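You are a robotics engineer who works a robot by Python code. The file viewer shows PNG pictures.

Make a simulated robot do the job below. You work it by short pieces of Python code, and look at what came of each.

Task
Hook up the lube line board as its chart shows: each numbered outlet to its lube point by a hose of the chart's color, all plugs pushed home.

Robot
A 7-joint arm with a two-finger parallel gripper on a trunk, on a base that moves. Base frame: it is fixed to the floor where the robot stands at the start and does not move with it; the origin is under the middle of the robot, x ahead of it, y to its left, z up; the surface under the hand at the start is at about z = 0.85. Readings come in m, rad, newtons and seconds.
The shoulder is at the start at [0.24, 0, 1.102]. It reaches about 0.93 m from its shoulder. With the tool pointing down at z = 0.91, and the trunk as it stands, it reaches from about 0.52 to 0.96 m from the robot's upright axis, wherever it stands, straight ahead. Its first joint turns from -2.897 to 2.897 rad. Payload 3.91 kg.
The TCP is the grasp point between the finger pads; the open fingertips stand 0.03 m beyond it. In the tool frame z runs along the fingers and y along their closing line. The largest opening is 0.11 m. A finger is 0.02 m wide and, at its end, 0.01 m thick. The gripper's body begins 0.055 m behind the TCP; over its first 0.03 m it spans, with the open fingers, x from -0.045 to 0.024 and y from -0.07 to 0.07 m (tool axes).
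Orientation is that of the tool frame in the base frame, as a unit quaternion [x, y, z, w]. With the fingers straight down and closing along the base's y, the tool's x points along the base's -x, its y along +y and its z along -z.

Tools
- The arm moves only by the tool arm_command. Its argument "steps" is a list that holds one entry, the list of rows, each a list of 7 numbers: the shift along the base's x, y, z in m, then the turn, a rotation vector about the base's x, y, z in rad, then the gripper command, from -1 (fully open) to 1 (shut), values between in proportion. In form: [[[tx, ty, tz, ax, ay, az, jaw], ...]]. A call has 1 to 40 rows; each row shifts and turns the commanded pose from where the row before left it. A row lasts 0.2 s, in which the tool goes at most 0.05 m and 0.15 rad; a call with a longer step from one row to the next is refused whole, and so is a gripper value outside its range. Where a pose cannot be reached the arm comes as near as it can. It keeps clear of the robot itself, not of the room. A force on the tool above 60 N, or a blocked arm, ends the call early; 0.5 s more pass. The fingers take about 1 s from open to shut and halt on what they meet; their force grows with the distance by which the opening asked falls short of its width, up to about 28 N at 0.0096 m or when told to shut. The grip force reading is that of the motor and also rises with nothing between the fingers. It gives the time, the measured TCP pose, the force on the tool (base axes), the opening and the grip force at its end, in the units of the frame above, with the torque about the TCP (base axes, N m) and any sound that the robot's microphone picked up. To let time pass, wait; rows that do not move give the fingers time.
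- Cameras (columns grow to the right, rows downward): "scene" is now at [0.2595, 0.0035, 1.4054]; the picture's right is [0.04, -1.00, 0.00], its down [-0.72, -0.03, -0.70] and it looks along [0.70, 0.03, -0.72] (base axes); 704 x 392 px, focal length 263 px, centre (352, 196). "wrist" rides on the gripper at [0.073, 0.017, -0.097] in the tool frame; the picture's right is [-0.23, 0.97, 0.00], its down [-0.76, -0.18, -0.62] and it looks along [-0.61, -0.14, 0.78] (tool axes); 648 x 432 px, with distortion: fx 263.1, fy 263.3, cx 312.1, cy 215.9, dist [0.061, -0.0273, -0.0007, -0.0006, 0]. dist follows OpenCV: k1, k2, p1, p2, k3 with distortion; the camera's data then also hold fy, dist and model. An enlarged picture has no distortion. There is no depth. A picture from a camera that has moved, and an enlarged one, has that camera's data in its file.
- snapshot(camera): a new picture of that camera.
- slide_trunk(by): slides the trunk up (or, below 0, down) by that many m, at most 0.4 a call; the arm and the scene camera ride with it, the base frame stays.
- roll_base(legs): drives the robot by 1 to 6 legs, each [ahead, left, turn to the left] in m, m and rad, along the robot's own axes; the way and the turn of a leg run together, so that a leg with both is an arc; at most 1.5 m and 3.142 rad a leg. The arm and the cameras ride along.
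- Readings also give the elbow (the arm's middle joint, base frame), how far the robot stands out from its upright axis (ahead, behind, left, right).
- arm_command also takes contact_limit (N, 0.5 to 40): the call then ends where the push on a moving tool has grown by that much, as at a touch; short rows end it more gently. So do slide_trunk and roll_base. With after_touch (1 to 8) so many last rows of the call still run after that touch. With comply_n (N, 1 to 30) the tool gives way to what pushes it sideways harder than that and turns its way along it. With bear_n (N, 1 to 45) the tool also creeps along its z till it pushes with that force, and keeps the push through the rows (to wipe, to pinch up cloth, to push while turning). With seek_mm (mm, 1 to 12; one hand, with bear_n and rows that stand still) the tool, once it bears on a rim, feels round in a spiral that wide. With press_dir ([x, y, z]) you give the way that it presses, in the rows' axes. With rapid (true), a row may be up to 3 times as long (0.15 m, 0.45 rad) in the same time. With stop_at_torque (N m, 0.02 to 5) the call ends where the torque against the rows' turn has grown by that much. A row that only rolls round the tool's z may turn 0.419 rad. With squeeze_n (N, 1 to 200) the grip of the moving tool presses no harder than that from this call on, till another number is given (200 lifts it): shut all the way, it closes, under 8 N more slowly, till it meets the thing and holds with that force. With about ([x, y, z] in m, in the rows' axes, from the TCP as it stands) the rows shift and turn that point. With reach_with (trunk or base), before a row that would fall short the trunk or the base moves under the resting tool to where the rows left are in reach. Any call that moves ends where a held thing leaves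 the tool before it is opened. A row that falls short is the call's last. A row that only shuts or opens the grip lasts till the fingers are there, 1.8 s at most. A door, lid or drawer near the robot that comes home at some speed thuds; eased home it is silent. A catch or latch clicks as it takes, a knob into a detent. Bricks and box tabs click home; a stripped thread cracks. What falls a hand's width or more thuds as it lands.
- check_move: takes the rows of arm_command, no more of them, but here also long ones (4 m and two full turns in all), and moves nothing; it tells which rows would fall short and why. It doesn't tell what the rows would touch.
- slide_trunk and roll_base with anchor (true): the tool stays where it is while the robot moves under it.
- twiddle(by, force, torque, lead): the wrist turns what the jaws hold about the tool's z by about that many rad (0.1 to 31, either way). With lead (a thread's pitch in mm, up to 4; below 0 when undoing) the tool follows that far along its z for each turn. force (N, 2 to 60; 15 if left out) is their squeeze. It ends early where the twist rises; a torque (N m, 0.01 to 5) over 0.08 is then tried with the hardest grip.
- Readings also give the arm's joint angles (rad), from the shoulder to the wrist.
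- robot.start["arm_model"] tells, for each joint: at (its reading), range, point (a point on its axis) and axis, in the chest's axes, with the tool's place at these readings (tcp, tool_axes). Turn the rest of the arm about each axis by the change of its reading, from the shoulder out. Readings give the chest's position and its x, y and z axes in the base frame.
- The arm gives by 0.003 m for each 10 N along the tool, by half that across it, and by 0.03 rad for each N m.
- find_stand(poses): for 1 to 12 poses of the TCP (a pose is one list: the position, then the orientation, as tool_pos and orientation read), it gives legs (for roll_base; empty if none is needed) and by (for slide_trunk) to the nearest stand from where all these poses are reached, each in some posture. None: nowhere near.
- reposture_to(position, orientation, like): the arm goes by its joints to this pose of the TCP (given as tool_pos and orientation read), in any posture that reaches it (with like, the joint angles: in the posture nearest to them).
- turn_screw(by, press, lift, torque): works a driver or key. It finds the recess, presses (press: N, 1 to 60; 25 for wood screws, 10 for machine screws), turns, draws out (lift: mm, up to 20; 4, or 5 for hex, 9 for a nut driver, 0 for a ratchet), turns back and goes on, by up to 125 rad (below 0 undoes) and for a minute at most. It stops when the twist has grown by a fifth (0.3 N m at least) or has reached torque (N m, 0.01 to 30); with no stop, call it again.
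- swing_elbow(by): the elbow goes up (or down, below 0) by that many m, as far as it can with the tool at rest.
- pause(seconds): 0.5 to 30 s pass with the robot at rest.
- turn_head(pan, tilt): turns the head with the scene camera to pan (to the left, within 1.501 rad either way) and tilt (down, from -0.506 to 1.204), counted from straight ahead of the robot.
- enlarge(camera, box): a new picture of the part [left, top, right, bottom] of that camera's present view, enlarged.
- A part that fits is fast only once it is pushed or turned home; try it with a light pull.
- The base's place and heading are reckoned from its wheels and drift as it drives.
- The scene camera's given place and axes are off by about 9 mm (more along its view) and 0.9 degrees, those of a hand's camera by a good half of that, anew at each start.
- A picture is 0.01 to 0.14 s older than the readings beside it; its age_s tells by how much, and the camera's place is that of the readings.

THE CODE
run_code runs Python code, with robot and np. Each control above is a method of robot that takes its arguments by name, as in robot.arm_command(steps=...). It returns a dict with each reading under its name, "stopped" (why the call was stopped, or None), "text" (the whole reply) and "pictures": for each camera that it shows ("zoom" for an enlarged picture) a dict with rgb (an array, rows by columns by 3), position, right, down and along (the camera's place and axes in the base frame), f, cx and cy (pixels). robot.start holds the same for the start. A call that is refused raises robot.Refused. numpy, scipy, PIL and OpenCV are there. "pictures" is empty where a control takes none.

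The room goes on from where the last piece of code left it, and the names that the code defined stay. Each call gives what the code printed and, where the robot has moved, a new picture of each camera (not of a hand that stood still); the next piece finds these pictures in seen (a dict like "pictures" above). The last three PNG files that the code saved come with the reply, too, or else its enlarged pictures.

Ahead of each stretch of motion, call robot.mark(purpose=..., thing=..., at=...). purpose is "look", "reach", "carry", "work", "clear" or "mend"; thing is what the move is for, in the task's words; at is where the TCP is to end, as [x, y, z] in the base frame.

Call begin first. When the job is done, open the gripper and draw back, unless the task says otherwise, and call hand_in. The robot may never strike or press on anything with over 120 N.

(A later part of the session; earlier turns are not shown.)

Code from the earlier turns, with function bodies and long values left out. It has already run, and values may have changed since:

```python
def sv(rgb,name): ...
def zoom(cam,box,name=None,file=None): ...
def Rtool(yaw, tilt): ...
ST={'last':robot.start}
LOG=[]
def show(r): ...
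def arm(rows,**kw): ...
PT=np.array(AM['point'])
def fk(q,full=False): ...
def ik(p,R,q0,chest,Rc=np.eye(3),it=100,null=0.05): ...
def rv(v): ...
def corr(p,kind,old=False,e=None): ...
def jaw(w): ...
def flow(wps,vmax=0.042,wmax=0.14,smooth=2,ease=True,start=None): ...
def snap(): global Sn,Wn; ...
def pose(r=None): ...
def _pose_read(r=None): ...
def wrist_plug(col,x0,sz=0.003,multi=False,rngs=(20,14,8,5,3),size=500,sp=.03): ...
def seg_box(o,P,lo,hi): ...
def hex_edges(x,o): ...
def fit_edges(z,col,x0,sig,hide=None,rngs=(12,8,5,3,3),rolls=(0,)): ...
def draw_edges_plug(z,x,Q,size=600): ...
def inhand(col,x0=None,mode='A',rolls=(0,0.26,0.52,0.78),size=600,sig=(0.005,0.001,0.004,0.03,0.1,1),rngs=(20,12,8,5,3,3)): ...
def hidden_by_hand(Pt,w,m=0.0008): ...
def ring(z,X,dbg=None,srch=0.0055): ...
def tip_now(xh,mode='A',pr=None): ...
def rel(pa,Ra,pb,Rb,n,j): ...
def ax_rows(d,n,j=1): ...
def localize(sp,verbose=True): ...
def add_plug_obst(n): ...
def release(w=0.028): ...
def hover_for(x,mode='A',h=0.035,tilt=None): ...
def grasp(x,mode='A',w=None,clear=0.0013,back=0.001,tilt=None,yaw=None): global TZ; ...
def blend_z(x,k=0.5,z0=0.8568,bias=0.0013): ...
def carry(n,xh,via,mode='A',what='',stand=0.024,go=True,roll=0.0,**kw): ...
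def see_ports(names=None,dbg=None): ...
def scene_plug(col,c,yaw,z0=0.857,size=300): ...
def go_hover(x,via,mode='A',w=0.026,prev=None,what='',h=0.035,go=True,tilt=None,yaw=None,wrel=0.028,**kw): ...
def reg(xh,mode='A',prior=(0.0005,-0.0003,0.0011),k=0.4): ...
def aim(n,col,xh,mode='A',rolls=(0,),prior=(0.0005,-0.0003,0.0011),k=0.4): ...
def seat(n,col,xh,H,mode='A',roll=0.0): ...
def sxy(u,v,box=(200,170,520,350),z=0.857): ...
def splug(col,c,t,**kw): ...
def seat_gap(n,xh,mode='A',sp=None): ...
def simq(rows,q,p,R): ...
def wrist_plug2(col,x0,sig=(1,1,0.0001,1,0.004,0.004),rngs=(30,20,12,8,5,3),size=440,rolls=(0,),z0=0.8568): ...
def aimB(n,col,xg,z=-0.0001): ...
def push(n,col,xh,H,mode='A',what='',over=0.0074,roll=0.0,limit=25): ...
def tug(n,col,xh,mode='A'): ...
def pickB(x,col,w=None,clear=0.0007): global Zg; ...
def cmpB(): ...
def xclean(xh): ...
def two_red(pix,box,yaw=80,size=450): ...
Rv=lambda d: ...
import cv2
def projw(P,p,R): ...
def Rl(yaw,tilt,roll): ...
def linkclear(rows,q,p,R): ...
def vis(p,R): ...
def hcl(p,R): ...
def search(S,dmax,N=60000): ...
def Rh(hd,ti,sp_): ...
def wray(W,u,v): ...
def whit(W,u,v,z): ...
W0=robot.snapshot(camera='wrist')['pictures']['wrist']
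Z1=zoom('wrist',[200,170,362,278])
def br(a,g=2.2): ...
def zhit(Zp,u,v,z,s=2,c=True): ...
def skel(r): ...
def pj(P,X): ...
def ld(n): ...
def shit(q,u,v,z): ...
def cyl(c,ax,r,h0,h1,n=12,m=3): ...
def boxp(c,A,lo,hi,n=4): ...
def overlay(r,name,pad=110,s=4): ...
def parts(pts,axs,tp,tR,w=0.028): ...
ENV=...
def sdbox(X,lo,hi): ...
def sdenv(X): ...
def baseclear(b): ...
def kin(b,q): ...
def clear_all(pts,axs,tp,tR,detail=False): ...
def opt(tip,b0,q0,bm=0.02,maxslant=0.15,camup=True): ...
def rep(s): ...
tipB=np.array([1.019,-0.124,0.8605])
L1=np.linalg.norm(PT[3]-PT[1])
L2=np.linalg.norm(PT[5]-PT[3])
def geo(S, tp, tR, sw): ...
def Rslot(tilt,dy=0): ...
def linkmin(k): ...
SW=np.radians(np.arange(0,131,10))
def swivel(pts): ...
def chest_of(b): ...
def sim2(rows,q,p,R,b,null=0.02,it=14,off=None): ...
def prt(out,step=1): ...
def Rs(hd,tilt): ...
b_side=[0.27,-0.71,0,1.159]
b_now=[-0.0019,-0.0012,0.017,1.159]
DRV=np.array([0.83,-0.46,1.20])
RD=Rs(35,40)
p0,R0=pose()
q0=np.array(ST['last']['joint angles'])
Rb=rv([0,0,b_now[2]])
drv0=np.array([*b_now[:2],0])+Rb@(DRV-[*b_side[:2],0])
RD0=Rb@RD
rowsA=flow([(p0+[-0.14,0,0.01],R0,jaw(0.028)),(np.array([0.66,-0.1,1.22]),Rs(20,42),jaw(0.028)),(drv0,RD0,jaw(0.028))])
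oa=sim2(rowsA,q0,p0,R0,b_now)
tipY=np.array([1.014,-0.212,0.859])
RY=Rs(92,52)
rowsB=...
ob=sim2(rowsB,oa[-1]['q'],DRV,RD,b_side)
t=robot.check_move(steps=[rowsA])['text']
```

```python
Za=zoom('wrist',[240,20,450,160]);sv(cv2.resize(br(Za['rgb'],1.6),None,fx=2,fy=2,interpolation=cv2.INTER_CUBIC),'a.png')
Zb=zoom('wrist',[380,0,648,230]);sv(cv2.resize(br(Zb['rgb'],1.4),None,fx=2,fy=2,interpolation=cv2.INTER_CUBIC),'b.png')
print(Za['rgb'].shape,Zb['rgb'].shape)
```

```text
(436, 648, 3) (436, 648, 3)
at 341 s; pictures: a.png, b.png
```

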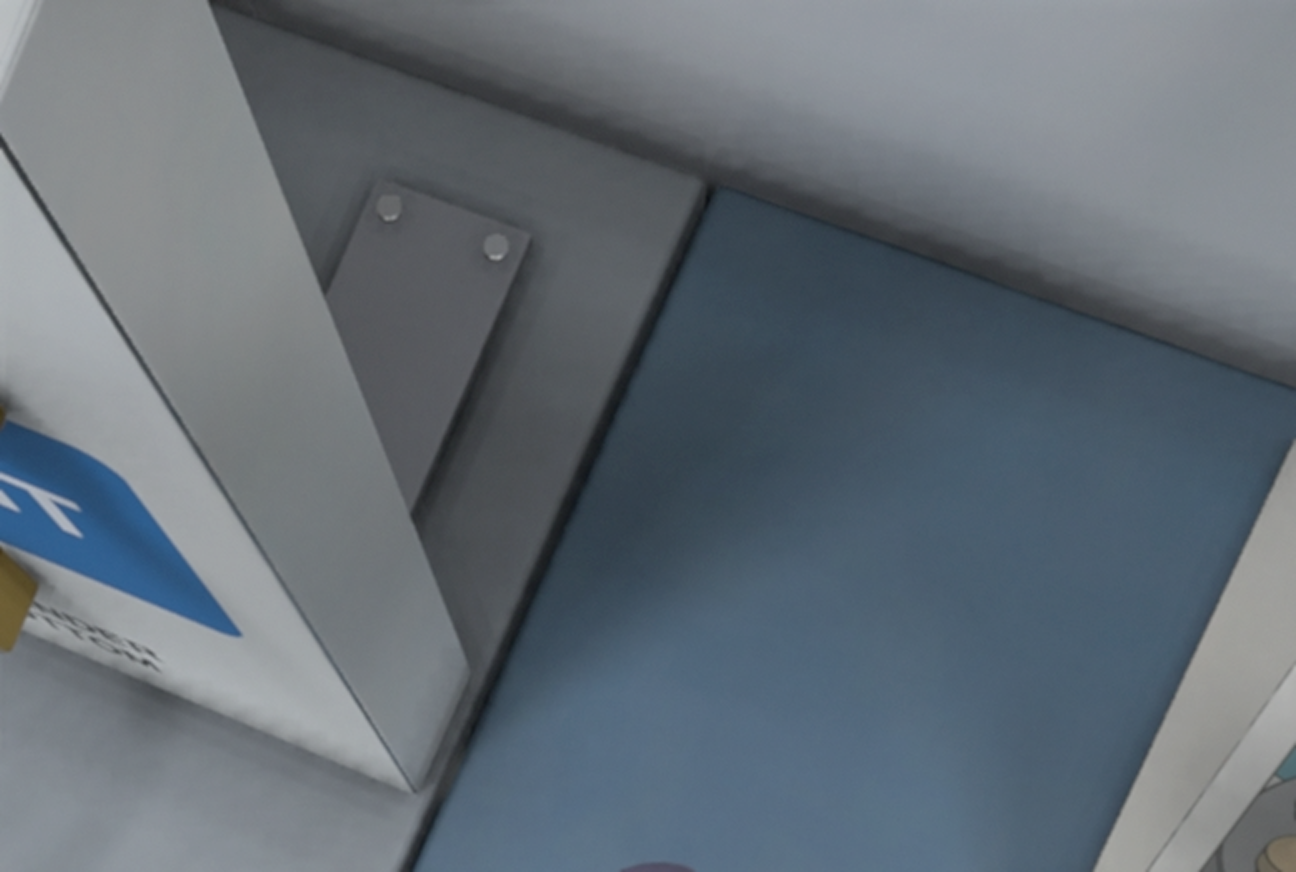

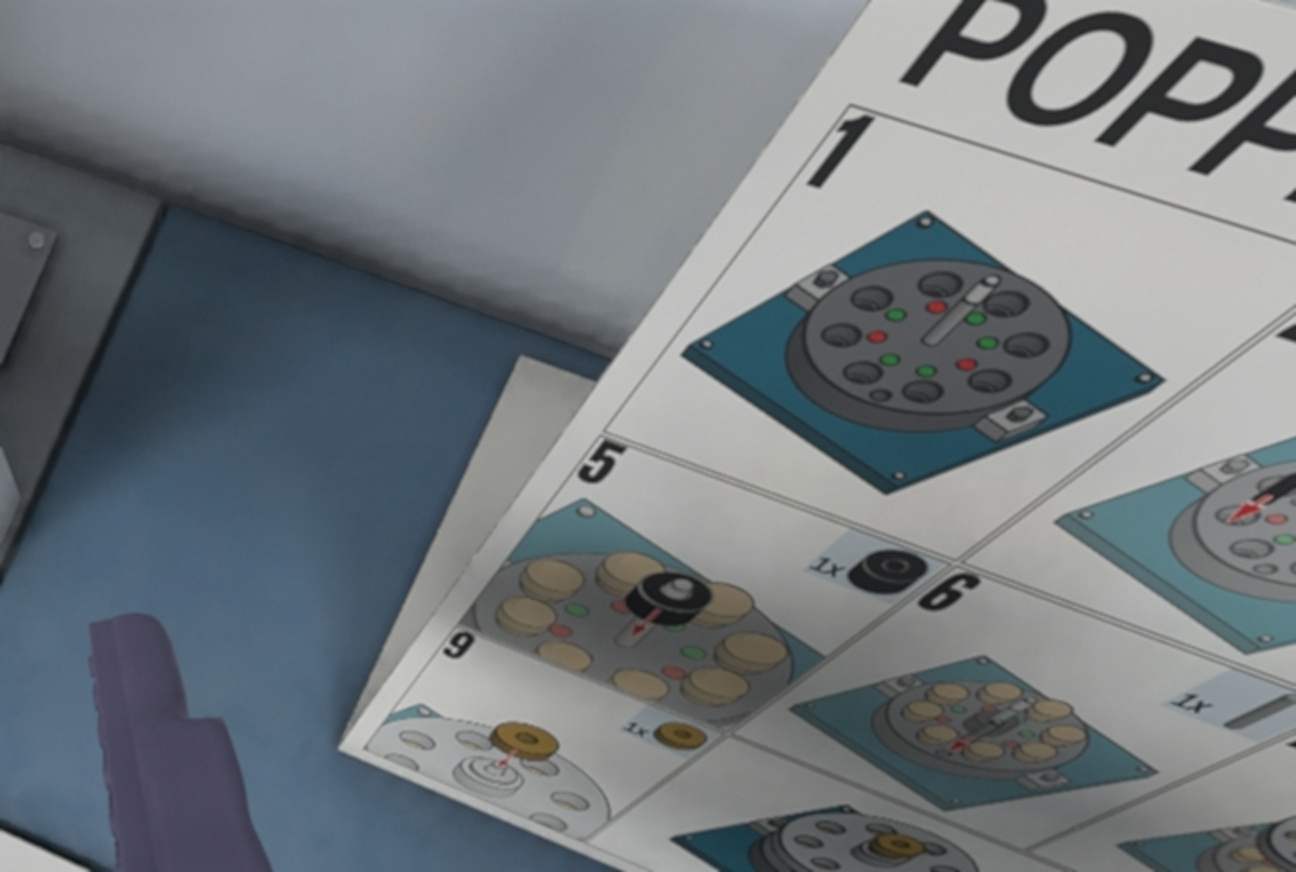

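```python
MAP={'screwL':zhit(Z1,858,274,0.86),'screwR':zhit(Z1,994,248,0.86),'footR':zhit(Z1,1022,214,0.858),'tcorner':zhit(Z1,1163,55,0.85),'bback':zhit(Z1,1253,689,0.85),'bluec':zhit(Z1,1181,50,0.85)}
NOW={'screwL':zhit(Za,389,206,0.86),'screwR':zhit(Za,495,246,0.86),'footR':zhit(Za,529,233,0.858),'tcorner':zhit(Za,703,181,0.85),'bback':zhit(Za,469,674,0.85),'bluec':zhit(Za,715,188,0.85)}
for k in MAP: print(k,MAP[k].round(4),NOW[k].round(4),((NOW[k]-MAP[k])*1000).round(1))
print('board front corner',zhit(Za,416,792,0.85),'back edge',zhit(Za,1290,389,0.85),zhit(Za,220,12,0.85),'seam',zhit(Za,412,868,0.85))
print('pchart',zhit(Zb,339,748,0.853),zhit(Zb,520,355,0.853),zhit(Zb,630,870,0.853))
# left edge of the poppet chart, in the vertical plane through its base plate's left edge
q=corr(Zb,'W');A=zhit(Zb,339,748,0.853);B=zhit(Zb,520,355,0.853);nn=np.cross(B-A,[0,0,1])
for u,v in [(610,358),(868,0)]:
    d=q['along']+(u/2-q['cx'])/q['f']*q['right']+(v/2-q['cy'])/q['f']*q['down'];print(q['position']+d*((A-q['position'])@nn)/(d@nn))
d=wray(corr(W0,'W'),555,104);o=corr(W0,'W')['position'];print('top',o+d*(-0.541-o[1])/d[1])
```

```text
screwL [ 1.058  -0.2753  0.86  ] [ 1.055  -0.2672  0.86  ] [-3.   8.1  0. ]
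screwR [ 1.0583 -0.3089  0.86  ] [ 1.055 -0.301  0.86 ] [-3.4  7.9  0. ]
footR [ 1.0657 -0.3166  0.858 ] [ 1.0627 -0.308   0.858 ] [-3.   8.6  0. ]
tcorner [ 1.1    -0.3555  0.85  ] [ 1.0973 -0.3462  0.85  ] [-2.7  9.4  0. ]
bback [ 0.947  -0.3519  0.85  ] [ 0.9435 -0.3427  0.85  ] [-3.5  9.2  0. ]
bluec [ 1.1003 -0.36    0.85  ] [ 1.0966 -0.3502  0.85  ] [-3.7  9.8  0. ]
board front corner [ 0.9062 -0.3426  0.85  ] back edge [ 1.0986 -0.5191  0.85  ] [ 1.0956 -0.19    0.85  ] seam [ 0.8855 -0.3508  0.85  ]
pchart [ 0.8944 -0.5272  0.853 ] [ 1.0858 -0.5254  0.853 ] [ 0.8958 -0.6615  0.853 ]
[ 0.9982 -0.5262  1.0246]
[ 1.0368 -0.5259  1.1015]
top [ 1.0517 -0.541   1.1062]
at 341 s; pictures: none, as the robot has not moved
```

```python
ENV.update({'board':([0.903,-0.343,0.85],[0.944,0.39,1.16]),'chart':([0.908,-0.216,1.15],[0.924,0.27,1.46]),'wall':([1.097,-2,0],[2,1,3]),'foot':([0.944,-0.308,0.85],[1.064,-0.258,0.858]),
  'items':([0.53,-0.71,0.85],[0.797,-0.39,0.90]),'RSF':([0.815,-0.303,1.04],[0.903,-0.271,1.08])})
pa=np.array([0.894,0,0.85]);pu=np.array([0.151,0,0.26]);pL=np.linalg.norm(pu)+0.005;pu=pu/np.linalg.norm(pu);pn=np.array([-pu[2],0,pu[0]])
def sdenv(X):
    o={k:sdbox(X,*v) for k,v in ENV.items()}
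    Y=np.c_[(X-pa)@pn,X[:,1],(X-pa)@pu];o['pchart']=sdbox(Y,[-0.15,-0.96,0],[0.003,-0.525,pL]);return o
def bnow(r=None):
    r=r or ST['last'];c=np.array(r['chest position']);a=np.array(r['chest axes'])[0];h=np.arctan2(a[1],a[0]);return [c[0]-0.1425*np.cos(h),c[1]-0.1425*np.sin(h),h,c[2]]
def set_sw(q,p,R,b,sw):
    # joint angles for the same tool pose with another swivel
    c,Rc=chest_of(b);q=np.array(q,float)
    for it in range(200):
        k=kin(b,q);s0=swivel(k[0]);
        if abs(s0-sw)<0.3: break
        pp,RR,pts,axs=fk(q,True);J=np.vstack([np.cross(axs,pp-pts).T,axs.T]);n=np.linalg.svd(J)[2][-1]
        ds=(swivel(kin(b,q+1e-3*n)[0])-s0)/1e-3;q=q+n*np.clip((sw-s0)/ds,-0.05,0.05);q=ik(p,R,q,c,Rc,it=4,null=0)[0]
    return q
b=bnow();print(b);p0,R0=pose();q0=np.array(ST['last']['joint angles']);j28=jaw(0.028)
E0=(np.array([0.985,-0.405,1.11]),Rs(78,36));E1=(np.array([1.018,-0.345,1.03]),Rs(91,38))
rows0=flow([(*E0,j28)]);o0=sim2(rows0,q0,p0,R0,b);prt(o0,2)
RY=Rs(93,48);gY=np.array([1.010,-0.204,0.859])-0.03*RY[:,2];HY=gY+[0.003,-0.025,0.045]
for sw in (45,35,25):
    q1=set_sw(o0[-1]['q'],*E0,b,sw);print('sw',sw,q1.round(2),kin(b,q1)[0][3].round(3))
    rows1=flow([(*E1,j28),(HY,RY,j28),(gY,RY,j28)],start=E0,vmax=0.025);o1=sim2(rows1,q1,*E0,b);prt(o1,2)
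```

```text
[np.float64(0.254900684707565), np.float64(-0.6967582521225935), np.float64(-0.0030999900697239245), np.float64(1.1612)]
0 [ 0.825 -0.447  1.196] sw 83 e 0.000 [ 0.64  1.88 -1.04  2.36 -1.62  1.44  1.2 ] [(0.1553, 'valve', 'upper'), (0.1701, 'board', 'body')]
2 [ 0.873 -0.434  1.17 ] sw 91 e 0.000 [ 0.63  1.75 -1.14  2.25 -1.66  1.33  0.85] [(0.126, 'board', 'body'), (0.1472, 'board', 'body2')]
4 [ 0.93  -0.419  1.14 ] sw 98 e 0.000 [ 0.59  1.63 -1.22  2.04 -1.59  1.25  0.38] [(0.0802, 'board', 'body'), (0.1073, 'pchart', 'body')]
6 [ 0.977 -0.407  1.114] sw 102 e 0.000 [ 0.51  1.56 -1.26  1.82 -1.49  1.25 -0.01] [(0.0642, 'board', 'body'), (0.0659, 'pchart', 'body')]
7 [ 0.985 -0.405  1.11 ] sw 102 e 0.000 [ 0.5   1.55 -1.26  1.78 -1.48  1.25 -0.08] [(0.0589, 'wall', 'body'), (0.0634, 'board', 'body')]
sw 45 [ 0.53  2.16 -1.79  1.78 -0.72  0.67 -0.43] [ 0.776 -0.821  1.356]
0 [ 0.987 -0.401  1.105] sw 57 e 0.000 [ 0.52  2.15 -1.78  1.77 -0.77  0.69 -0.42] [(0.0564, 'wall', 'body'), (0.0599, 'board', 'body')]
2 [ 1.001 -0.377  1.072] sw 63 e 0.000 [ 0.43  2.01 -1.79  1.67 -0.84  0.73 -0.49] [(0.0411, 'wall', 'body'), (0.0417, 'board', 'body')]
4 [ 1.015 -0.348  1.035] sw 69 e 0.000 [ 0.34  1.87 -1.8   1.55 -0.89  0.78 -0.62] [(0.0241, 'board', 'body'), (0.0253, 'wall', 'body')]
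6 [ 1.017 -0.316  0.997] sw 73 e 0.000 [ 0.27  1.76 -1.81  1.48 -0.93  0.73 -0.67] [(0.0164, 'board', 'body'), (0.0206, 'wall', 'body')]
8 [ 1.015 -0.283  0.96 ] sw 76 e 0.000 [ 0.21  1.65 -1.82  1.42 -0.96  0.67 -0.71] [(0.0154, 'board', 'body'), (0.0207, 'wall', 'body')]
10 [ 1.014 -0.251  0.922] sw 80 e 0.000 [ 0.14  1.55 -1.81  1.33 -0.98  0.63 -0.77] [(0.0142, 'board', 'body'), (0.0212, 'wall', 'body')]
12 [ 1.012 -0.23   0.885] sw 82 e 0.000 [ 0.07  1.47 -1.82  1.25 -1.    0.6  -0.81] [(0.0119, 'board', 'body'), (0.0234, 'wall', 'body')]
13 [ 1.011 -0.226  0.879] sw 82 e 0.000 [ 0.06  1.46 -1.82  1.23 -1.    0.6  -0.81] [(0.0115, 'board', 'body'), (0.0238, 'wall', 'body')]
sw 35 [ 0.53  2.16 -1.79  1.78 -0.72  0.67 -0.43] [ 0.776 -0.821  1.356]
0 [ 0.987 -0.401  1.105] sw 57 e 0.000 [ 0.52  2.15 -1.78  1.77 -0.77  0.69 -0.42] [(0.0564, 'wall', 'body'), (0.0599, 'board', 'body')]
2 [ 1.001 -0.377  1.072] sw 63 e 0.000 [ 0.43  2.01 -1.79  1.67 -0.84  0.73 -0.49] [(0.0411, 'wall', 'body'), (0.0417, 'board', 'body')]
4 [ 1.015 -0.348  1.035] sw 69 e 0.000 [ 0.34  1.87 -1.8   1.55 -0.89  0.78 -0.62] [(0.0241, 'board', 'body'), (0.0253, 'wall', 'body')]
6 [ 1.017 -0.316  0.997] sw 73 e 0.000 [ 0.27  1.76 -1.81  1.48 -0.93  0.73 -0.67] [(0.0164, 'board', 'body'), (0.0206, 'wall', 'body')]
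8 [ 1.015 -0.283  0.96 ] sw 76 e 0.000 [ 0.21  1.65 -1.82  1.42 -0.96  0.67 -0.71] [(0.0154, 'board', 'body'), (0.0207, 'wall', 'body')]
10 [ 1.014 -0.251  0.922] sw 80 e 0.000 [ 0.14  1.55 -1.81  1.33 -0.98  0.63 -0.77] [(0.0142, 'board', 'body'), (0.0212, 'wall', 'body')]
12 [ 1.012 -0.23   0.885] sw 82 e 0.000 [ 0.07  1.47 -1.82  1.25 -1.    0.6  -0.81] [(0.0119, 'board', 'body'), (0.0234, 'wall', 'body')]
13 [ 1.011 -0.226  0.879] sw 82 e 0.000 [ 0.06  1.46 -1.82  1.23 -1.    0.6  -0.81] [(0.0115, 'board', 'body'), (0.0238, 'wall', 'body')]
sw 25 [ 0.53  2.16 -1.79  1.78 -0.72  0.67 -0.43] [ 0.776 -0.821  1.356]
0 [ 0.987 -0.401  1.105] sw 57 e 0.000 [ 0.52  2.15 -1.78  1.77 -0.77  0.69 -0.42] [(0.0564, 'wall', 'body'), (0.0599, 'board', 'body')]
2 [ 1.001 -0.377  1.072] sw 63 e 0.000 [ 0.43  2.01 -1.79  1.67 -0.84  0.73 -0.49] [(0.0411, 'wall', 'body'), (0.0417, 'board', 'body')]
4 [ 1.015 -0.348  1.035] sw 69 e 0.000 [ 0.34  1.87 -1.8   1.55 -0.89  0.78 -0.62] [(0.0241, 'board', 'body'), (0.0253, 'wall', 'body')]
6 [ 1.017 -0.316  0.997] sw 73 e 0.000 [ 0.27  1.76 -1.81  1.48 -0.93  0.73 -0.67] [(0.0164, 'board', 'body'), (0.0206, 'wall', 'body')]
8 [ 1.015 -0.283  0.96 ] sw 76 e 0.000 [ 0.21  1.65 -1.82  1.42 -0.96  0.67 -0.71] [(0.0154, 'board', 'body'), (0.0207, 'wall', 'body')]
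10 [ 1.014 -0.251  0.922] sw 80 e 0.000 [ 0.14  1.55 -1.81  1.33 -0.98  0.63 -0.77] [(0.0142, 'board', 'body'), (0.0212, 'wall', 'body')]
12 [ 1.012 -0.23   0.885] sw 82 e 0.000 [ 0.07  1.47 -1.82  1.25 -1.    0.6  -0.81] [(0.0119, 'board', 'body'), (0.0234, 'wall', 'body')]
13 [ 1.011 -0.226  0.879] sw 82 e 0.000 [ 0.06  1.46 -1.82  1.23 -1.    0.6  -0.81] [(0.0115, 'board', 'body'), (0.0238, 'wall', 'body')]
at 341 s; pictures: none, as the robot has not moved
```

```python
j34=jaw(0.034)
rows0=flow([(*E0,j34)],vmax=0.035);t=robot.check_move(steps=[rows0])['text'];print(t)
robot.mark(purpose='reach',thing='yellow hose behind the lube line board',at=list(map(float,gY)))
r=arm(rows0);show(r);k=skel(r);print('sw',swivel(k[0]),clear_all(*k,detail=4))
q1=set_sw(r['joint angles'],*pose(),bnow(),62);dz=kin(bnow(),q1)[0][3][2]-k[0][3][2];print('dz',dz,q1.round(2))
r=robot.swing_elbow(by=float(dz));ST['last']=r;print(r['text']);k=skel(r);print('sw',swivel(k[0]),clear_all(*k,detail=4));snap()
```

```text
every row is in reach
{'stopped': None, 'time': 343.4, 'tool_pos': [0.9858, -0.4042, 1.1096], 'orientation': [0.738, 0.6, 0.24, -0.192], 'contact_force': [-0.2, -0.6, -0.5], 'moment': [0.01, -0.02, 0.01], 'width': 0.0387, 'grip_force': 0.1, 'joint angles': [0.499, 1.566, -1.271, 1.778, -1.466, 1.241, -0.08], 'elbow': [0.8306, -0.8394, 1.1708]}
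{"joints allow a turn about the tool's z of": [3.142, -2.793]}
sw 101.23009952232964 [(0.0585, 'wall', 'body'), (0.0622, 'board', 'body'), (0.0649, 'pchart', 'body'), (0.0668, 'pchart', 'body2')]
dz 0.16540885993750343 [ 0.55  2.09 -1.7   1.78 -0.9   0.75 -0.32]
time: 345.1
tool_pos: [0.9854, -0.4035, 1.1102]
orientation: [0.739, 0.6, 0.241, -0.192]
contact_force: [-0.2, -0.9, 0.1]
moment: [-0.04, 0.0, -0.02]
width: 0.0338
grip_force: 0.0
joint angles: [0.545, 2.098, -1.702, 1.778, -0.883, 0.749, -0.323]
elbow: [0.7817, -0.828, 1.3403]
trunk travel left (down, up): [-0.676, 0.006]
robot x, y, heading: [0.2575, -0.698, -0.004]
stands out: [0.779, 0.34, 0.34, 0.34]
chest position: [0.397, -0.6976, 1.1602]
chest axes: [[1.0, -0.0031, -0.0002], [0.0031, 1.0, 0.0001], [0.0002, -0.0001, 1.0]]
head pan, tilt: [0.002, 0.681]
sw 61.66923398479861 [(0.0591, 'wall', 'body'), (0.0626, 'board', 'body'), (0.0651, 'pchart', 'body'), (0.067, 'pchart', 'body2')]
cam in tool [ 0.0725  0.0172 -0.0972] fk [ 0.985  -0.4042  1.1107] read [0.9854, -0.4035, 1.1102]
at 345 s; pictures: scene, wrist
```

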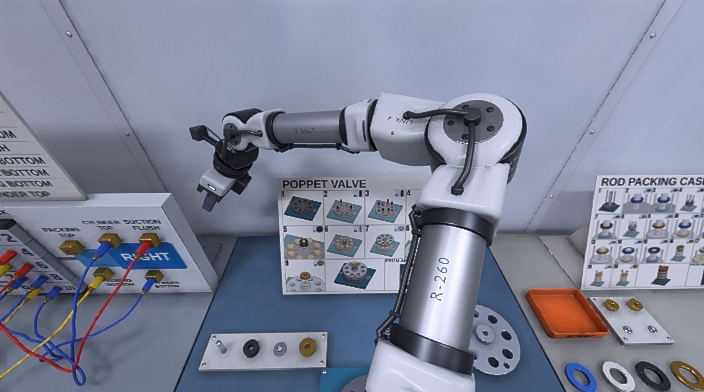

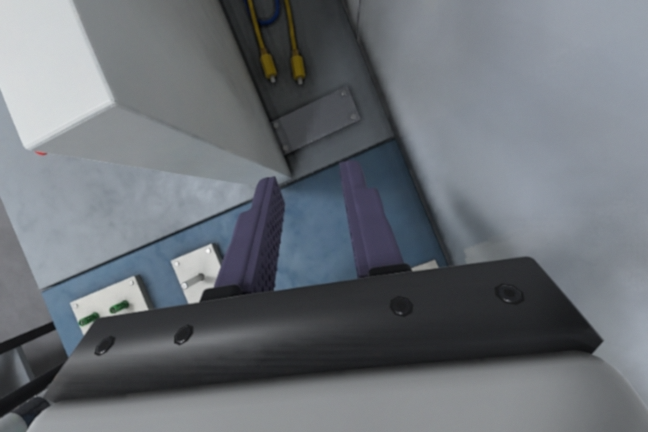

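```python
Za=zoom('wrist',[200,0,470,190]);sv(cv2.resize(br(Za['rgb'],1.8),None,fx=2,fy=2,interpolation=cv2.INTER_CUBIC),'a.png')
Wc=corr(Wn,'W');print(whit(Wc,113,105,1.16),whit(Wc,27,149,1.16))
```

```text
[ 0.9508 -0.3516  1.16  ] [ 0.9188 -0.3517  1.16  ]
at 345 s; pictures: a.png
```

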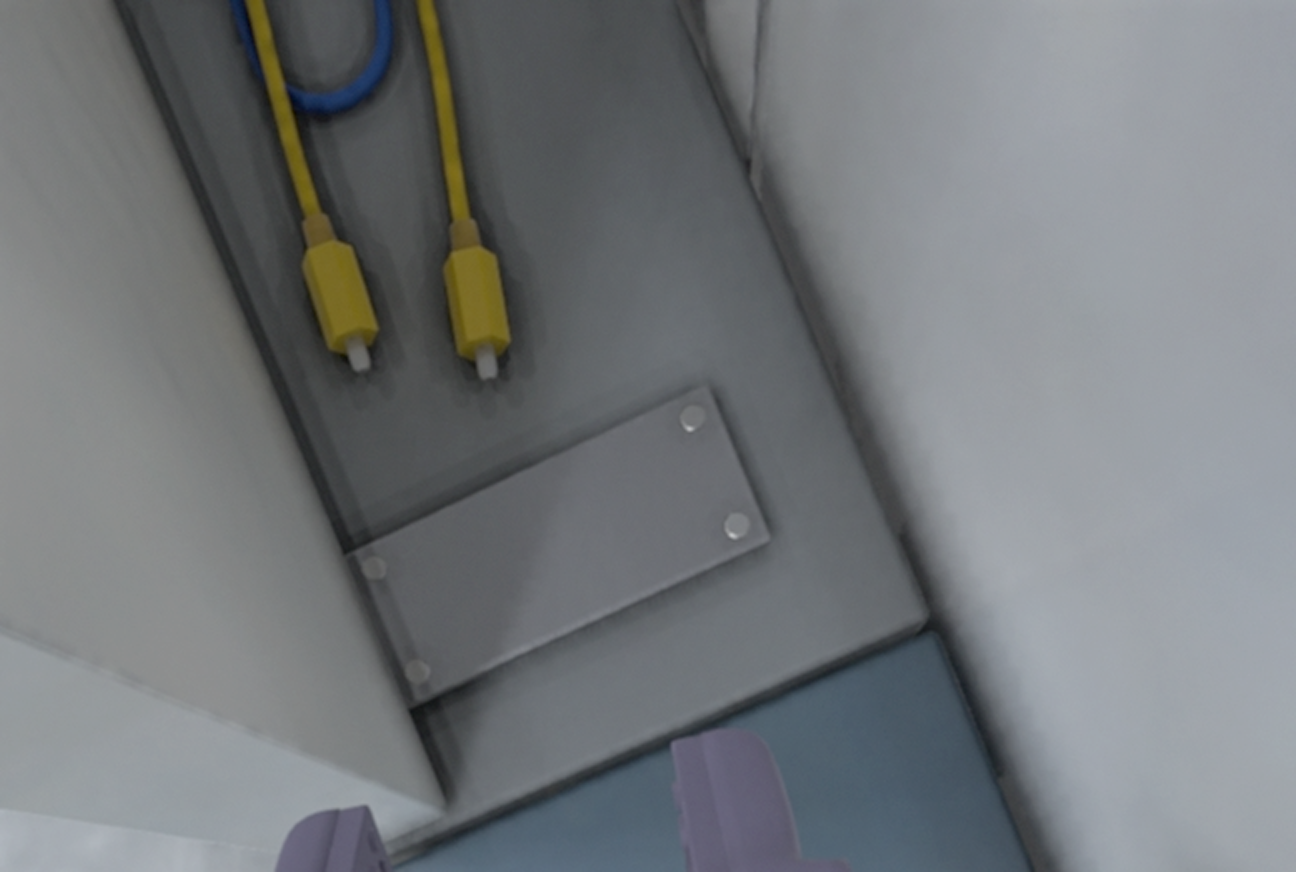

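```python
for nm,u,v,z in [('Y1',477,303,0.857),('Y1 tip',488,378,0.857),('Y2',340,295,0.857),('Y2 tip',361,370,0.857),('blue apex',325,104,0.852),('blue far',383,15,0.852),('bback',445,808,0.85),('board far',125,20,0.85),('tcorner',928,621,0.85),('tback',680,20,0.85),('screwR',736,525,0.86)]:
    print(nm,zhit(Za,u,v,z).round(4))
print(whit(Wc,113,105,1.15),whit(Wc,27,149,1.15))
c1=zhit(Za,477,303,0.857);t1=zhit(Za,488,378,0.857)
xY,im=wrist_plug('Y',[*c1,np.arctan2(*(t1-c1)[[1,0]]),0,0]);sv(im,'a.png')
b=bnow();p0,R0=pose();q0=np.array(ST['last']['joint angles'])
RY=Rs(93,48);tipY=np.array([xY[0]+0.004,xY[1]+0.004,0.859]);gY=tipY-0.03*RY[:,2];HY=gY+[0.003,-0.022,0.04]
rows1=flow([(np.array([1.021,-0.36,1.05]),Rs(90,38),j34),(np.array([1.020,-0.31,0.99]),Rs(91,42),j34),(HY,RY,j34)],vmax=0.02);o1=sim2(rows1,q0,p0,R0,b);prt(o1,1)
print(robot.check_move(steps=[rows1])['text'])
```

```text
Y1 [ 1.0122 -0.2091  0.857 ]
Y1 tip [ 1.0069 -0.2306  0.857 ]
Y2 [ 0.9754 -0.1888  0.857 ]
Y2 tip [ 0.9727 -0.2118  0.857 ]
blue apex [ 0.9927 -0.1323  0.852 ]
blue far [ 1.0187 -0.1167  0.852 ]
bback [ 0.9447 -0.3418  0.85  ]
board far [ 0.9454 -0.0792  0.85  ]
tcorner [ 1.099  -0.3479  0.85  ]
tback [ 1.0978 -0.1574  0.85  ]
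screwR [ 1.057  -0.3017  0.86  ]
[ 0.9438 -0.3447  1.15  ] [ 0.9074 -0.3447  1.15  ]
plug 0.236 95 [ 1.0119 -0.2138  0.8651] [-102.7    0.2   -0.3]
0 [ 0.988 -0.402  1.107] sw 64 e 0.000 [ 0.54  2.07 -1.69  1.76 -0.91  0.76 -0.33] [(0.0558, 'wall', 'body'), (0.061, 'board', 'body')]
1 [ 0.994 -0.395  1.097] sw 66 e 0.000 [ 0.51  2.01 -1.69  1.73 -0.94  0.79 -0.36] [(0.0492, 'wall', 'body'), (0.0557, 'board', 'body')]
2 [ 1.002 -0.384  1.083] sw 69 e 0.000 [ 0.47  1.95 -1.69  1.68 -0.95  0.81 -0.42] [(0.04, 'wall', 'body'), (0.0486, 'board', 'body')]
3 [ 1.01  -0.374  1.069] sw 72 e 0.000 [ 0.43  1.89 -1.69  1.62 -0.97  0.84 -0.49] [(0.0308, 'wall', 'body'), (0.0422, 'board', 'body')]
4 [ 1.017 -0.363  1.054] sw 74 e 0.000 [ 0.39  1.83 -1.69  1.56 -0.98  0.86 -0.55] [(0.0232, 'wall', 'body'), (0.0333, 'wall', 'wcyl')]
5 [ 1.02  -0.351  1.04 ] sw 76 e 0.000 [ 0.36  1.79 -1.7   1.53 -0.99  0.86 -0.59] [(0.0195, 'wall', 'body'), (0.0271, 'wall', 'wcyl')]
6 [ 1.021 -0.339  1.025] sw 77 e 0.000 [ 0.33  1.75 -1.71  1.51 -1.01  0.83 -0.59] [(0.0188, 'wall', 'body'), (0.0236, 'board', 'body')]
7 [ 1.02  -0.327  1.01 ] sw 78 e 0.000 [ 0.31  1.72 -1.72  1.49 -1.03  0.81 -0.6 ] [(0.0186, 'wall', 'body'), (0.0196, 'board', 'body')]
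8 [ 1.02  -0.314  0.995] sw 79 e 0.000 [ 0.28  1.68 -1.73  1.47 -1.05  0.78 -0.61] [(0.0184, 'wall', 'body'), (0.0194, 'board', 'body')]
9 [ 1.02  -0.302  0.98 ] sw 80 e 0.000 [ 0.26  1.65 -1.74  1.45 -1.06  0.76 -0.62] [(0.0179, 'wall', 'body'), (0.0195, 'board', 'body')]
10 [ 1.02  -0.29   0.964] sw 81 e 0.000 [ 0.23  1.6  -1.74  1.42 -1.07  0.74 -0.65] [(0.0172, 'wall', 'body'), (0.0197, 'board', 'body')]
11 [ 1.02  -0.278  0.949] sw 83 e 0.000 [ 0.2   1.56 -1.74  1.38 -1.08  0.72 -0.68] [(0.0164, 'wall', 'body'), (0.0199, 'board', 'body')]
12 [ 1.02  -0.266  0.934] sw 85 e 0.000 [ 0.18  1.52 -1.73  1.35 -1.08  0.7  -0.71] [(0.0157, 'wall', 'body'), (0.0202, 'board', 'body')]
13 [ 1.02  -0.257  0.923] sw 86 e 0.000 [ 0.16  1.49 -1.73  1.32 -1.08  0.69 -0.74] [(0.0151, 'wall', 'body'), (0.0176, 'pchart', 'tube')]
14 [ 1.02  -0.254  0.919] sw 87 e 0.000 [ 0.15  1.47 -1.72  1.31 -1.09  0.69 -0.75] [(0.0149, 'wall', 'body'), (0.0174, 'pchart', 'tube')]
every row is in reach
at 345 s; pictures: scene, wrist, a.png
```

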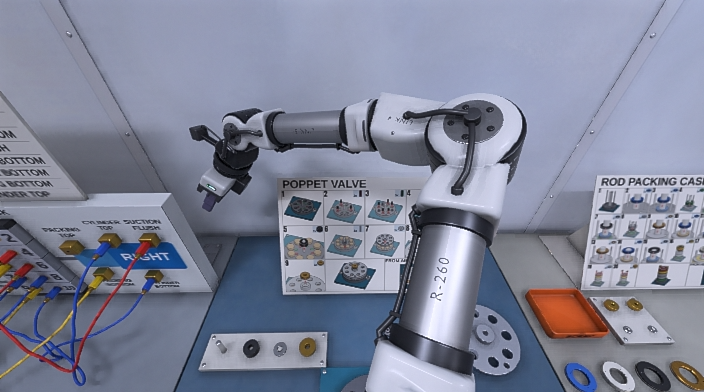

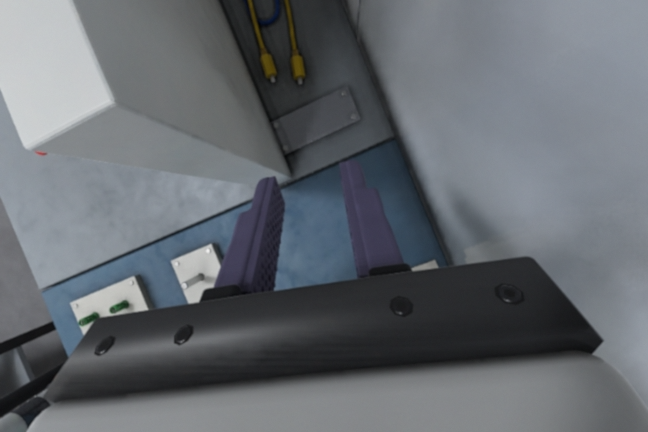

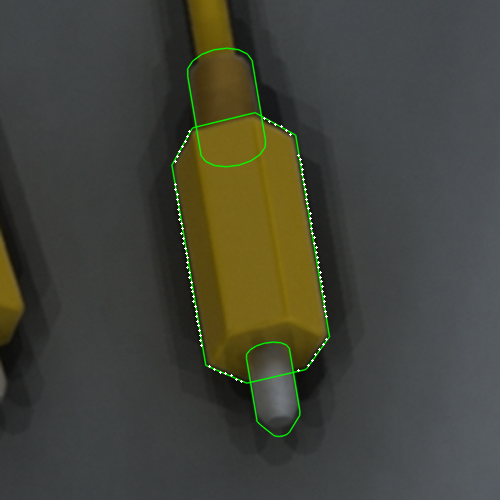

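```python
ENV['board']=([0.905,-0.3435,0.85],[0.945,0.39,1.152]);ENV['wall']=([1.098,-2,0],[2,1,3])
tipY=np.array([1.0155,-0.204,0.8595])
for tilt in (36,40,44,48):
    RY=Rs(93,tilt);gY=tipY-0.03*RY[:,2];HY=gY+[0.003,-0.02,0.04]
    rows1=flow([(np.array([1.021,-0.36,1.05]),Rs(90,36),j34),(np.array([1.021,-0.30,0.99]),Rs(91,(36+tilt)/2),j34),(HY,RY,j34),(gY,RY,j34)],vmax=0.02);o1=sim2(rows1,q0,p0,R0,b)
    print(tilt,'sw',round(o1[-1]['sw']),'min',min(o['cl'][0] for o in o1),'links',round(min(linkmin(o['k']) for o in o1),4),clear_all(*o1[-1]['k'],detail=5))
```

```text
36 sw 81 min (0.0152, 'board', 'body') links 0.0216 [(0.0152, 'board', 'body'), (0.0203, 'wall', 'body'), (0.0216, 'board', 'fork'), (0.0259, 'wall', 'wcyl'), (0.0288, 'board', 'wcyl')]
40 sw 83 min (0.0155, 'board', 'body') links 0.023 [(0.0155, 'board', 'body'), (0.0199, 'wall', 'body'), (0.0253, 'wall', 'wcyl'), (0.0285, 'board', 'fork'), (0.03, 'board', 'wcyl')]
44 sw 85 min (0.0158, 'board', 'body') links 0.0222 [(0.0158, 'board', 'body'), (0.0196, 'wall', 'body'), (0.0246, 'wall', 'wcyl'), (0.03, 'pchart', 'tube'), (0.0314, 'foot', 'body2')]
48 sw 88 min (0.016, 'board', 'body') links 0.0188 [(0.016, 'board', 'body'), (0.0188, 'pchart', 'tube'), (0.0193, 'wall', 'body'), (0.0239, 'wall', 'wcyl'), (0.0249, 'foot', 'body2')]
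at 345 s; pictures: none, as the robot has not moved
```

```python
RY=Rs(93,42);tipY=np.array([1.0155,-0.204,0.8587]);gY=tipY-0.03*RY[:,2];HY=gY+[0.003,-0.02,0.04]
rows1=flow([(np.array([1.021,-0.36,1.05]),Rs(90,37),j34),(np.array([1.021,-0.30,0.99]),Rs(91,39),j34),(HY,RY,j34,0.7)],vmax=0.02)
r=arm(rows1);show(r);k=skel(r);print('sw',swivel(k[0]),clear_all(*k,detail=5));snap()
xY,im=wrist_plug('Y',[1.0122,-0.2091,0.857,np.radians(-102.7),0,0]);sv(im,'a.png')
```

```text
{'stopped': None, 'time': 348.7, 'tool_pos': [1.0196, -0.2431, 0.9217], 'orientation': [0.647, 0.674, 0.243, -0.261], 'contact_force': [0.2, 0.4, -0.3], 'moment': [0.04, -0.01, 0.01], 'width': 0.0338, 'grip_force': 0.0, 'joint angles': [0.079, 1.543, -1.766, 1.257, -1.093, 0.75, -0.667], 'elbow': [0.8588, -0.6916, 1.1447]}
{"joints allow a turn about the tool's z of": [4.363, -2.269]}
sw 81.82862057803347 [(0.0165, 'wall', 'body'), (0.0192, 'board', 'body'), (0.0211, 'wall', 'wcyl'), (0.037, 'wall', 'flange'), (0.0379, 'pchart', 'tube')]
cam in tool [ 0.071   0.0147 -0.0953] fk [ 1.0197 -0.2433  0.9218] read [1.0196, -0.2431, 0.9217]
plug 0.079 149 [ 1.0097 -0.2102  0.8573] [-102.5   -0.    -0.1]
at 349 s; pictures: scene, wrist, a.png
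```

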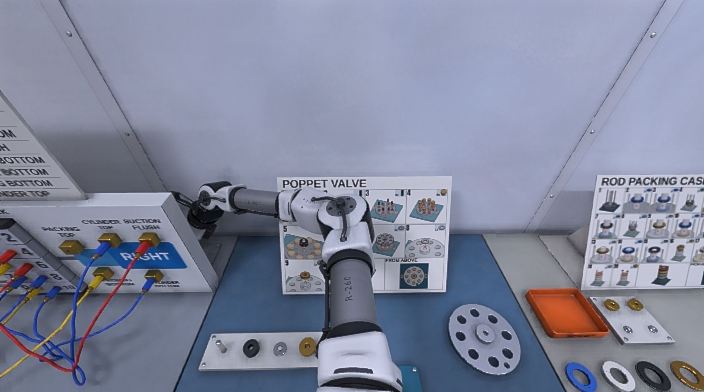

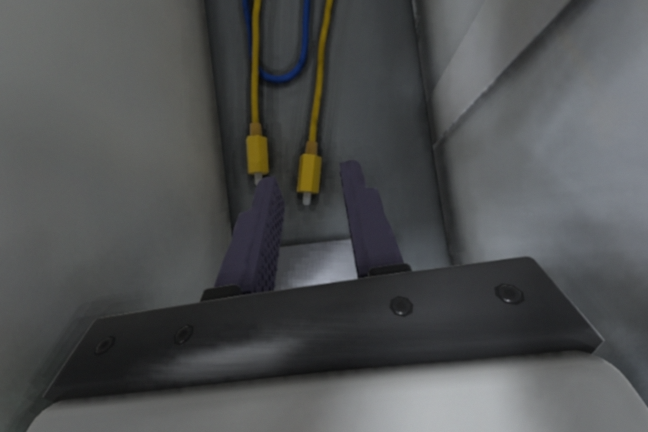

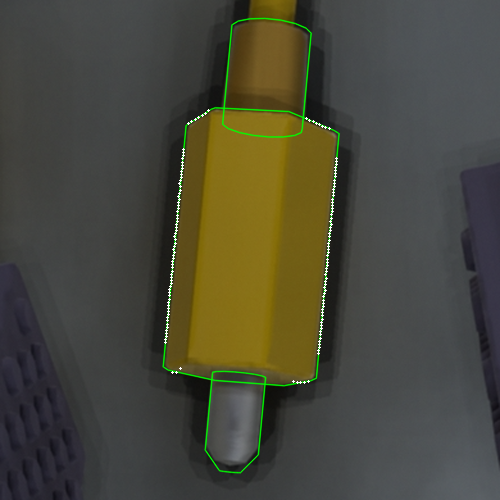

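```python
tipY=np.array([1.0145,-0.2055,0.8587]);gY=tipY-0.03*RY[:,2]
rows=flow([(gY+[0.001,-0.007,0.018],RY,j34),(gY,RY,j34,0.6)],vmax=0.018,smooth=1)
o1=sim2(rows,np.array(ST['last']['joint angles']),*pose(),bnow());print(o1[-1]['sw'],o1[-1]['cl'])
r=arm(rows,contact_limit=5);show(r)
if not r['stopped']:
    r=arm([[0,0,0,0,0,0,1]]);print('width',r['width'],r['grip_force'],r['contact_force'])
k=skel(r);print('sw',swivel(k[0]),clear_all(*k,detail=5));snap()
```

```text
83.59712718531166 [(0.0146, 'board', 'body'), (0.0207, 'wall', 'body')]
{'stopped': None, 'time': 350.8, 'tool_pos': [1.0168, -0.2232, 0.8834], 'orientation': [0.64, 0.679, 0.249, -0.26], 'contact_force': [-0.1, -0.8, 0.4], 'moment': [0.0, -0.02, -0.03], 'width': 0.0338, 'grip_force': 0.1, 'joint angles': [0.017, 1.475, -1.782, 1.182, -1.117, 0.709, -0.714], 'elbow': [0.855, -0.6685, 1.1165]}
{"joints allow a turn about the tool's z of": [4.538, -2.269]}
width 0.0148 28.0 [0.5, 0.0, 1.0]
sw 82.961360013249 [(0.0159, 'board', 'body'), (0.0192, 'wall', 'body'), (0.0248, 'wall', 'wcyl'), (0.0322, 'board', 'wcyl'), (0.0333, 'board', 'fork')]
cam in tool [ 0.0715  0.0181 -0.0966] fk [ 1.0171 -0.224   0.8833] read [1.0163, -0.2236, 0.8827]
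at 352 s; pictures: scene, wrist
```

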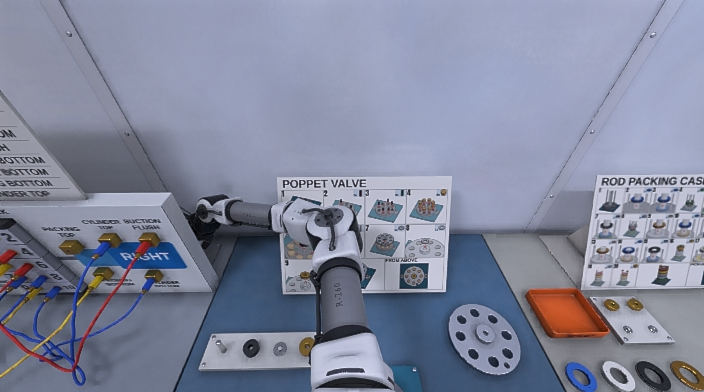

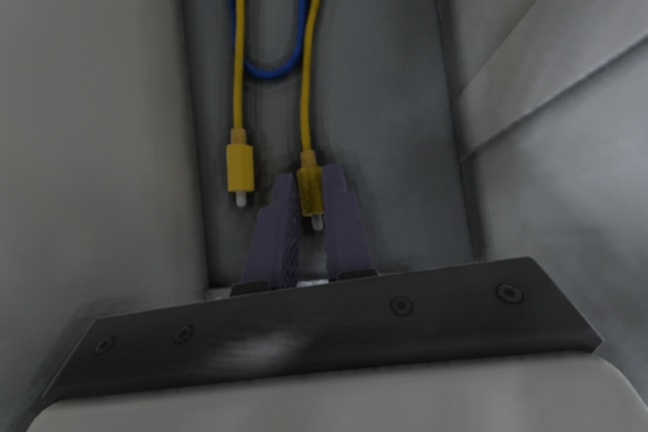

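```python
b=bnow();p0,R0=pose();q0=np.array(ST['last']['joint angles'])
wo=[(p0+[0.003,-0.02,0.04],R0,1,0.6),(np.array([1.021,-0.30,0.99]),Rs(91,39),1,0.6),(np.array([1.019,-0.365,1.07]),Rs(90,38),1,0.7),(np.array([1.005,-0.42,1.22]),Rs(87,43),1),(np.array([0.985,-0.455,1.40]),Rs(85,50),1),(np.array([0.96,-0.47,1.53]),Rs(85,55),1,0.7)]
rows=flow(wo,vmax=0.035);o=sim2(rows,q0,p0,R0,b);prt(o,2);print(min(x_['cl'][0] for x_ in o));print(robot.check_move(steps=[rows])['text'])
w2=[(np.array([0.86,-0.455,1.54]),Rs(85,55),1),(np.array([0.74,-0.41,1.53]),Rs(88,55),1),(np.array([0.66,-0.37,1.49]),Rs(90,52),1)]
rows2=flow(w2,vmax=0.03,start=wo[-1][:2]);o2=sim2(rows2,o[-1]['q'],*wo[-1][:2],b);prt(o2,3);print(robot.check_move(steps=[(rows+rows2)[:40]])['text'],len(rows),len(rows2))
```

```text
0 [ 1.018 -0.228  0.887] sw 83 e 0.000 [ 0.03  1.48 -1.78  1.19 -1.12  0.72 -0.71] [(0.017, 'board', 'body'), (0.0181, 'wall', 'body')]
2 [ 1.02  -0.244  0.919] sw 83 e 0.000 [ 0.09  1.53 -1.76  1.26 -1.11  0.75 -0.68] [(0.0162, 'wall', 'body'), (0.019, 'board', 'body')]
4 [ 1.021 -0.269  0.952] sw 81 e 0.000 [ 0.15  1.6  -1.74  1.34 -1.11  0.78 -0.62] [(0.0168, 'wall', 'body'), (0.0194, 'board', 'body')]
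6 [ 1.021 -0.296  0.985] sw 80 e 0.000 [ 0.22  1.66 -1.72  1.42 -1.11  0.83 -0.57] [(0.0183, 'wall', 'body'), (0.0192, 'board', 'body')]
8 [ 1.02  -0.325  1.021] sw 80 e 0.000 [ 0.3   1.71 -1.67  1.48 -1.08  0.88 -0.55] [(0.0184, 'board', 'body'), (0.0198, 'wall', 'body')]
10 [ 1.019 -0.356  1.06 ] sw 81 e 0.000 [ 0.38  1.76 -1.61  1.53 -1.05  0.94 -0.54] [(0.0217, 'wall', 'body'), (0.0295, 'wall', 'wcyl')]
12 [ 1.015 -0.382  1.116] sw 82 e 0.000 [ 0.46  1.81 -1.52  1.57 -1.01  1.   -0.52] [(0.0266, 'wall', 'body'), (0.0364, 'wall', 'wcyl')]
14 [ 1.009 -0.406  1.181] sw 84 e 0.000 [ 0.53  1.86 -1.41  1.58 -0.95  1.07 -0.5 ] [(0.0331, 'wall', 'body'), (0.0457, 'wall', 'wcyl')]
16 [ 1.002 -0.425  1.247] sw 87 e 0.000 [ 0.57  1.9  -1.29  1.55 -0.9   1.15 -0.47] [(0.0403, 'wall', 'body'), (0.0553, 'wall', 'wcyl')]
18 [ 0.994 -0.438  1.315] sw 91 e 0.000 [ 0.58  1.95 -1.18  1.48 -0.85  1.23 -0.45] [(0.0484, 'wall', 'body'), (0.0654, 'wall', 'wcyl')]
20 [ 0.987 -0.451  1.382] sw 95 e 0.000 [ 0.57  2.   -1.08  1.37 -0.82  1.31 -0.43] [(0.0565, 'wall', 'body'), (0.0755, 'wall', 'cam')]
22 [ 0.978 -0.459  1.435] sw 99 e 0.000 [ 0.55  2.04 -1.01  1.27 -0.81  1.39 -0.41] [(0.0654, 'wall', 'body'), (0.0847, 'wall', 'cam')]
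24 [ 0.969 -0.465  1.483] sw 103 e 0.000 [ 0.5   2.09 -0.94  1.15 -0.81  1.46 -0.4 ] [(0.0747, 'wall', 'body'), (0.0942, 'wall', 'cam')]
26 [ 0.961 -0.469  1.523] sw 106 e 0.000 [ 0.45  2.14 -0.89  1.03 -0.82  1.53 -0.39] [(0.0827, 'wall', 'body'), (0.1024, 'wall', 'cam')]
27 [ 0.96 -0.47  1.53] sw 108 e 0.000 [ 0.44  2.14 -0.88  1.   -0.84  1.54 -0.39] [(0.0839, 'wall', 'body'), (0.1037, 'wall', 'cam')]
(0.0162, 'wall', 'body')
every row is in reach
0 [ 0.952 -0.469  1.531] sw 109 e 0.000 [ 0.45  2.14 -0.86  1.04 -0.85  1.54 -0.36] [(0.0921, 'wall', 'body'), (0.1119, 'wall', 'cam')]
3 [ 0.872 -0.456  1.538] sw 109 e 0.000 [ 0.53  2.13 -0.73  1.29 -0.85  1.48 -0.15] [(0.1603, 'valve', 'upper'), (0.1717, 'wall', 'body')]
6 [ 0.788 -0.428  1.534] sw 106 e 0.000 [ 0.53  2.13 -0.63  1.5  -0.87  1.42  0.05] [(0.1606, 'valve', 'upper'), (0.2206, 'items', 'upper')]
9 [ 0.709 -0.394  1.514] sw 98 e 0.000 [ 0.48  2.15 -0.58  1.66 -0.9   1.36  0.24] [(0.1614, 'valve', 'upper'), (0.2214, 'items', 'upper')]
12 [ 0.66 -0.37  1.49] sw 92 e 0.000 [ 0.39  2.16 -0.58  1.76 -0.96  1.35  0.38] [(0.1616, 'valve', 'upper'), (0.2216, 'items', 'upper')]
every row is in reach 28 13
at 352 s; pictures: scene, wrist
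```

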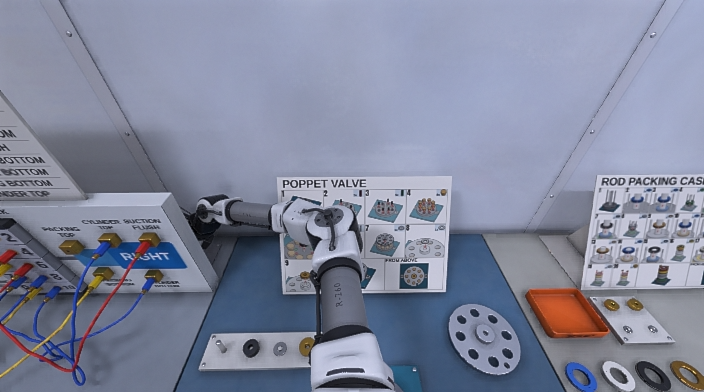

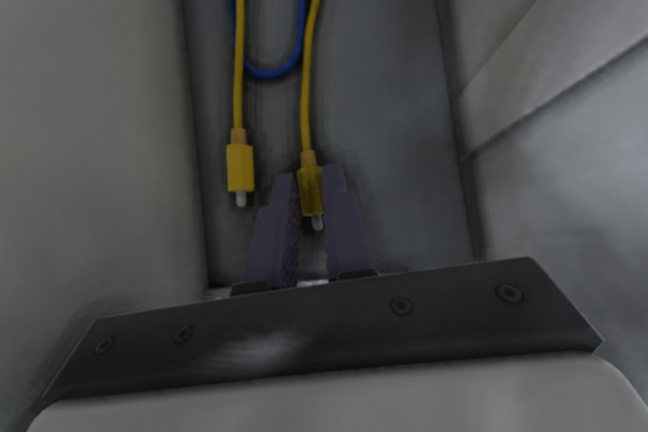

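```python
wo=[(p0+[0.003,-0.02,0.04],R0,1,0.6),(np.array([1.021,-0.30,0.99]),Rs(91,39),1,0.6),(np.array([1.019,-0.365,1.07]),Rs(90,38),1,0.7),(np.array([1.005,-0.40,1.22]),Rs(87,43),1),(np.array([0.99,-0.41,1.41]),Rs(85,51),1),(np.array([0.98,-0.43,1.49]),Rs(85,55),1,0.4),(np.array([0.965,-0.46,1.53]),Rs(85,55),1,0.45)]
rows=flow(wo,vmax=0.035);o=sim2(rows,q0,p0,R0,b);print(len(rows),min(x_['cl'][0] for x_ in o),o[-1]['q'].round(2));t=robot.check_move(steps=[rows])['text'];print(t)
if t.startswith('every row'):
    robot.mark(purpose='carry',thing='yellow hose, from behind the board to the table in front of it',at=[0.58,-0.27,0.89])
    r=arm(rows);show(r);k=skel(r);print('sw',swivel(k[0]));snap()
    sv(zoom('scene',[100,100,400,330])['rgb'],'a.png')
```

```text
32 (0.0162, 'wall', 'body') [ 0.38  2.12 -0.85  0.97 -0.91  1.57 -0.37]
every row is in reach
{'stopped': None, 'time': 358.7, 'tool_pos': [0.9653, -0.4592, 1.5307], 'orientation': [0.654, 0.599, 0.339, -0.314], 'contact_force': [-0.4, -0.4, -0.7], 'moment': [-0.06, 0.03, 0.02], 'width': 0.0148, 'grip_force': 28.1, 'joint angles': [0.328, 2.077, -0.752, 0.976, -1.028, 1.62, -0.332], 'elbow': [0.7913, -0.7752, 1.3587]}
{"joints allow a turn about the tool's z of": [3.316, -2.618]}
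sw 119.40084640749988
cam in tool [ 0.0722  0.0162 -0.0975] fk [ 0.9642 -0.4585  1.5307] read [0.9653, -0.4592, 1.5307]
at 359 s; pictures: scene, wrist, a.png
```

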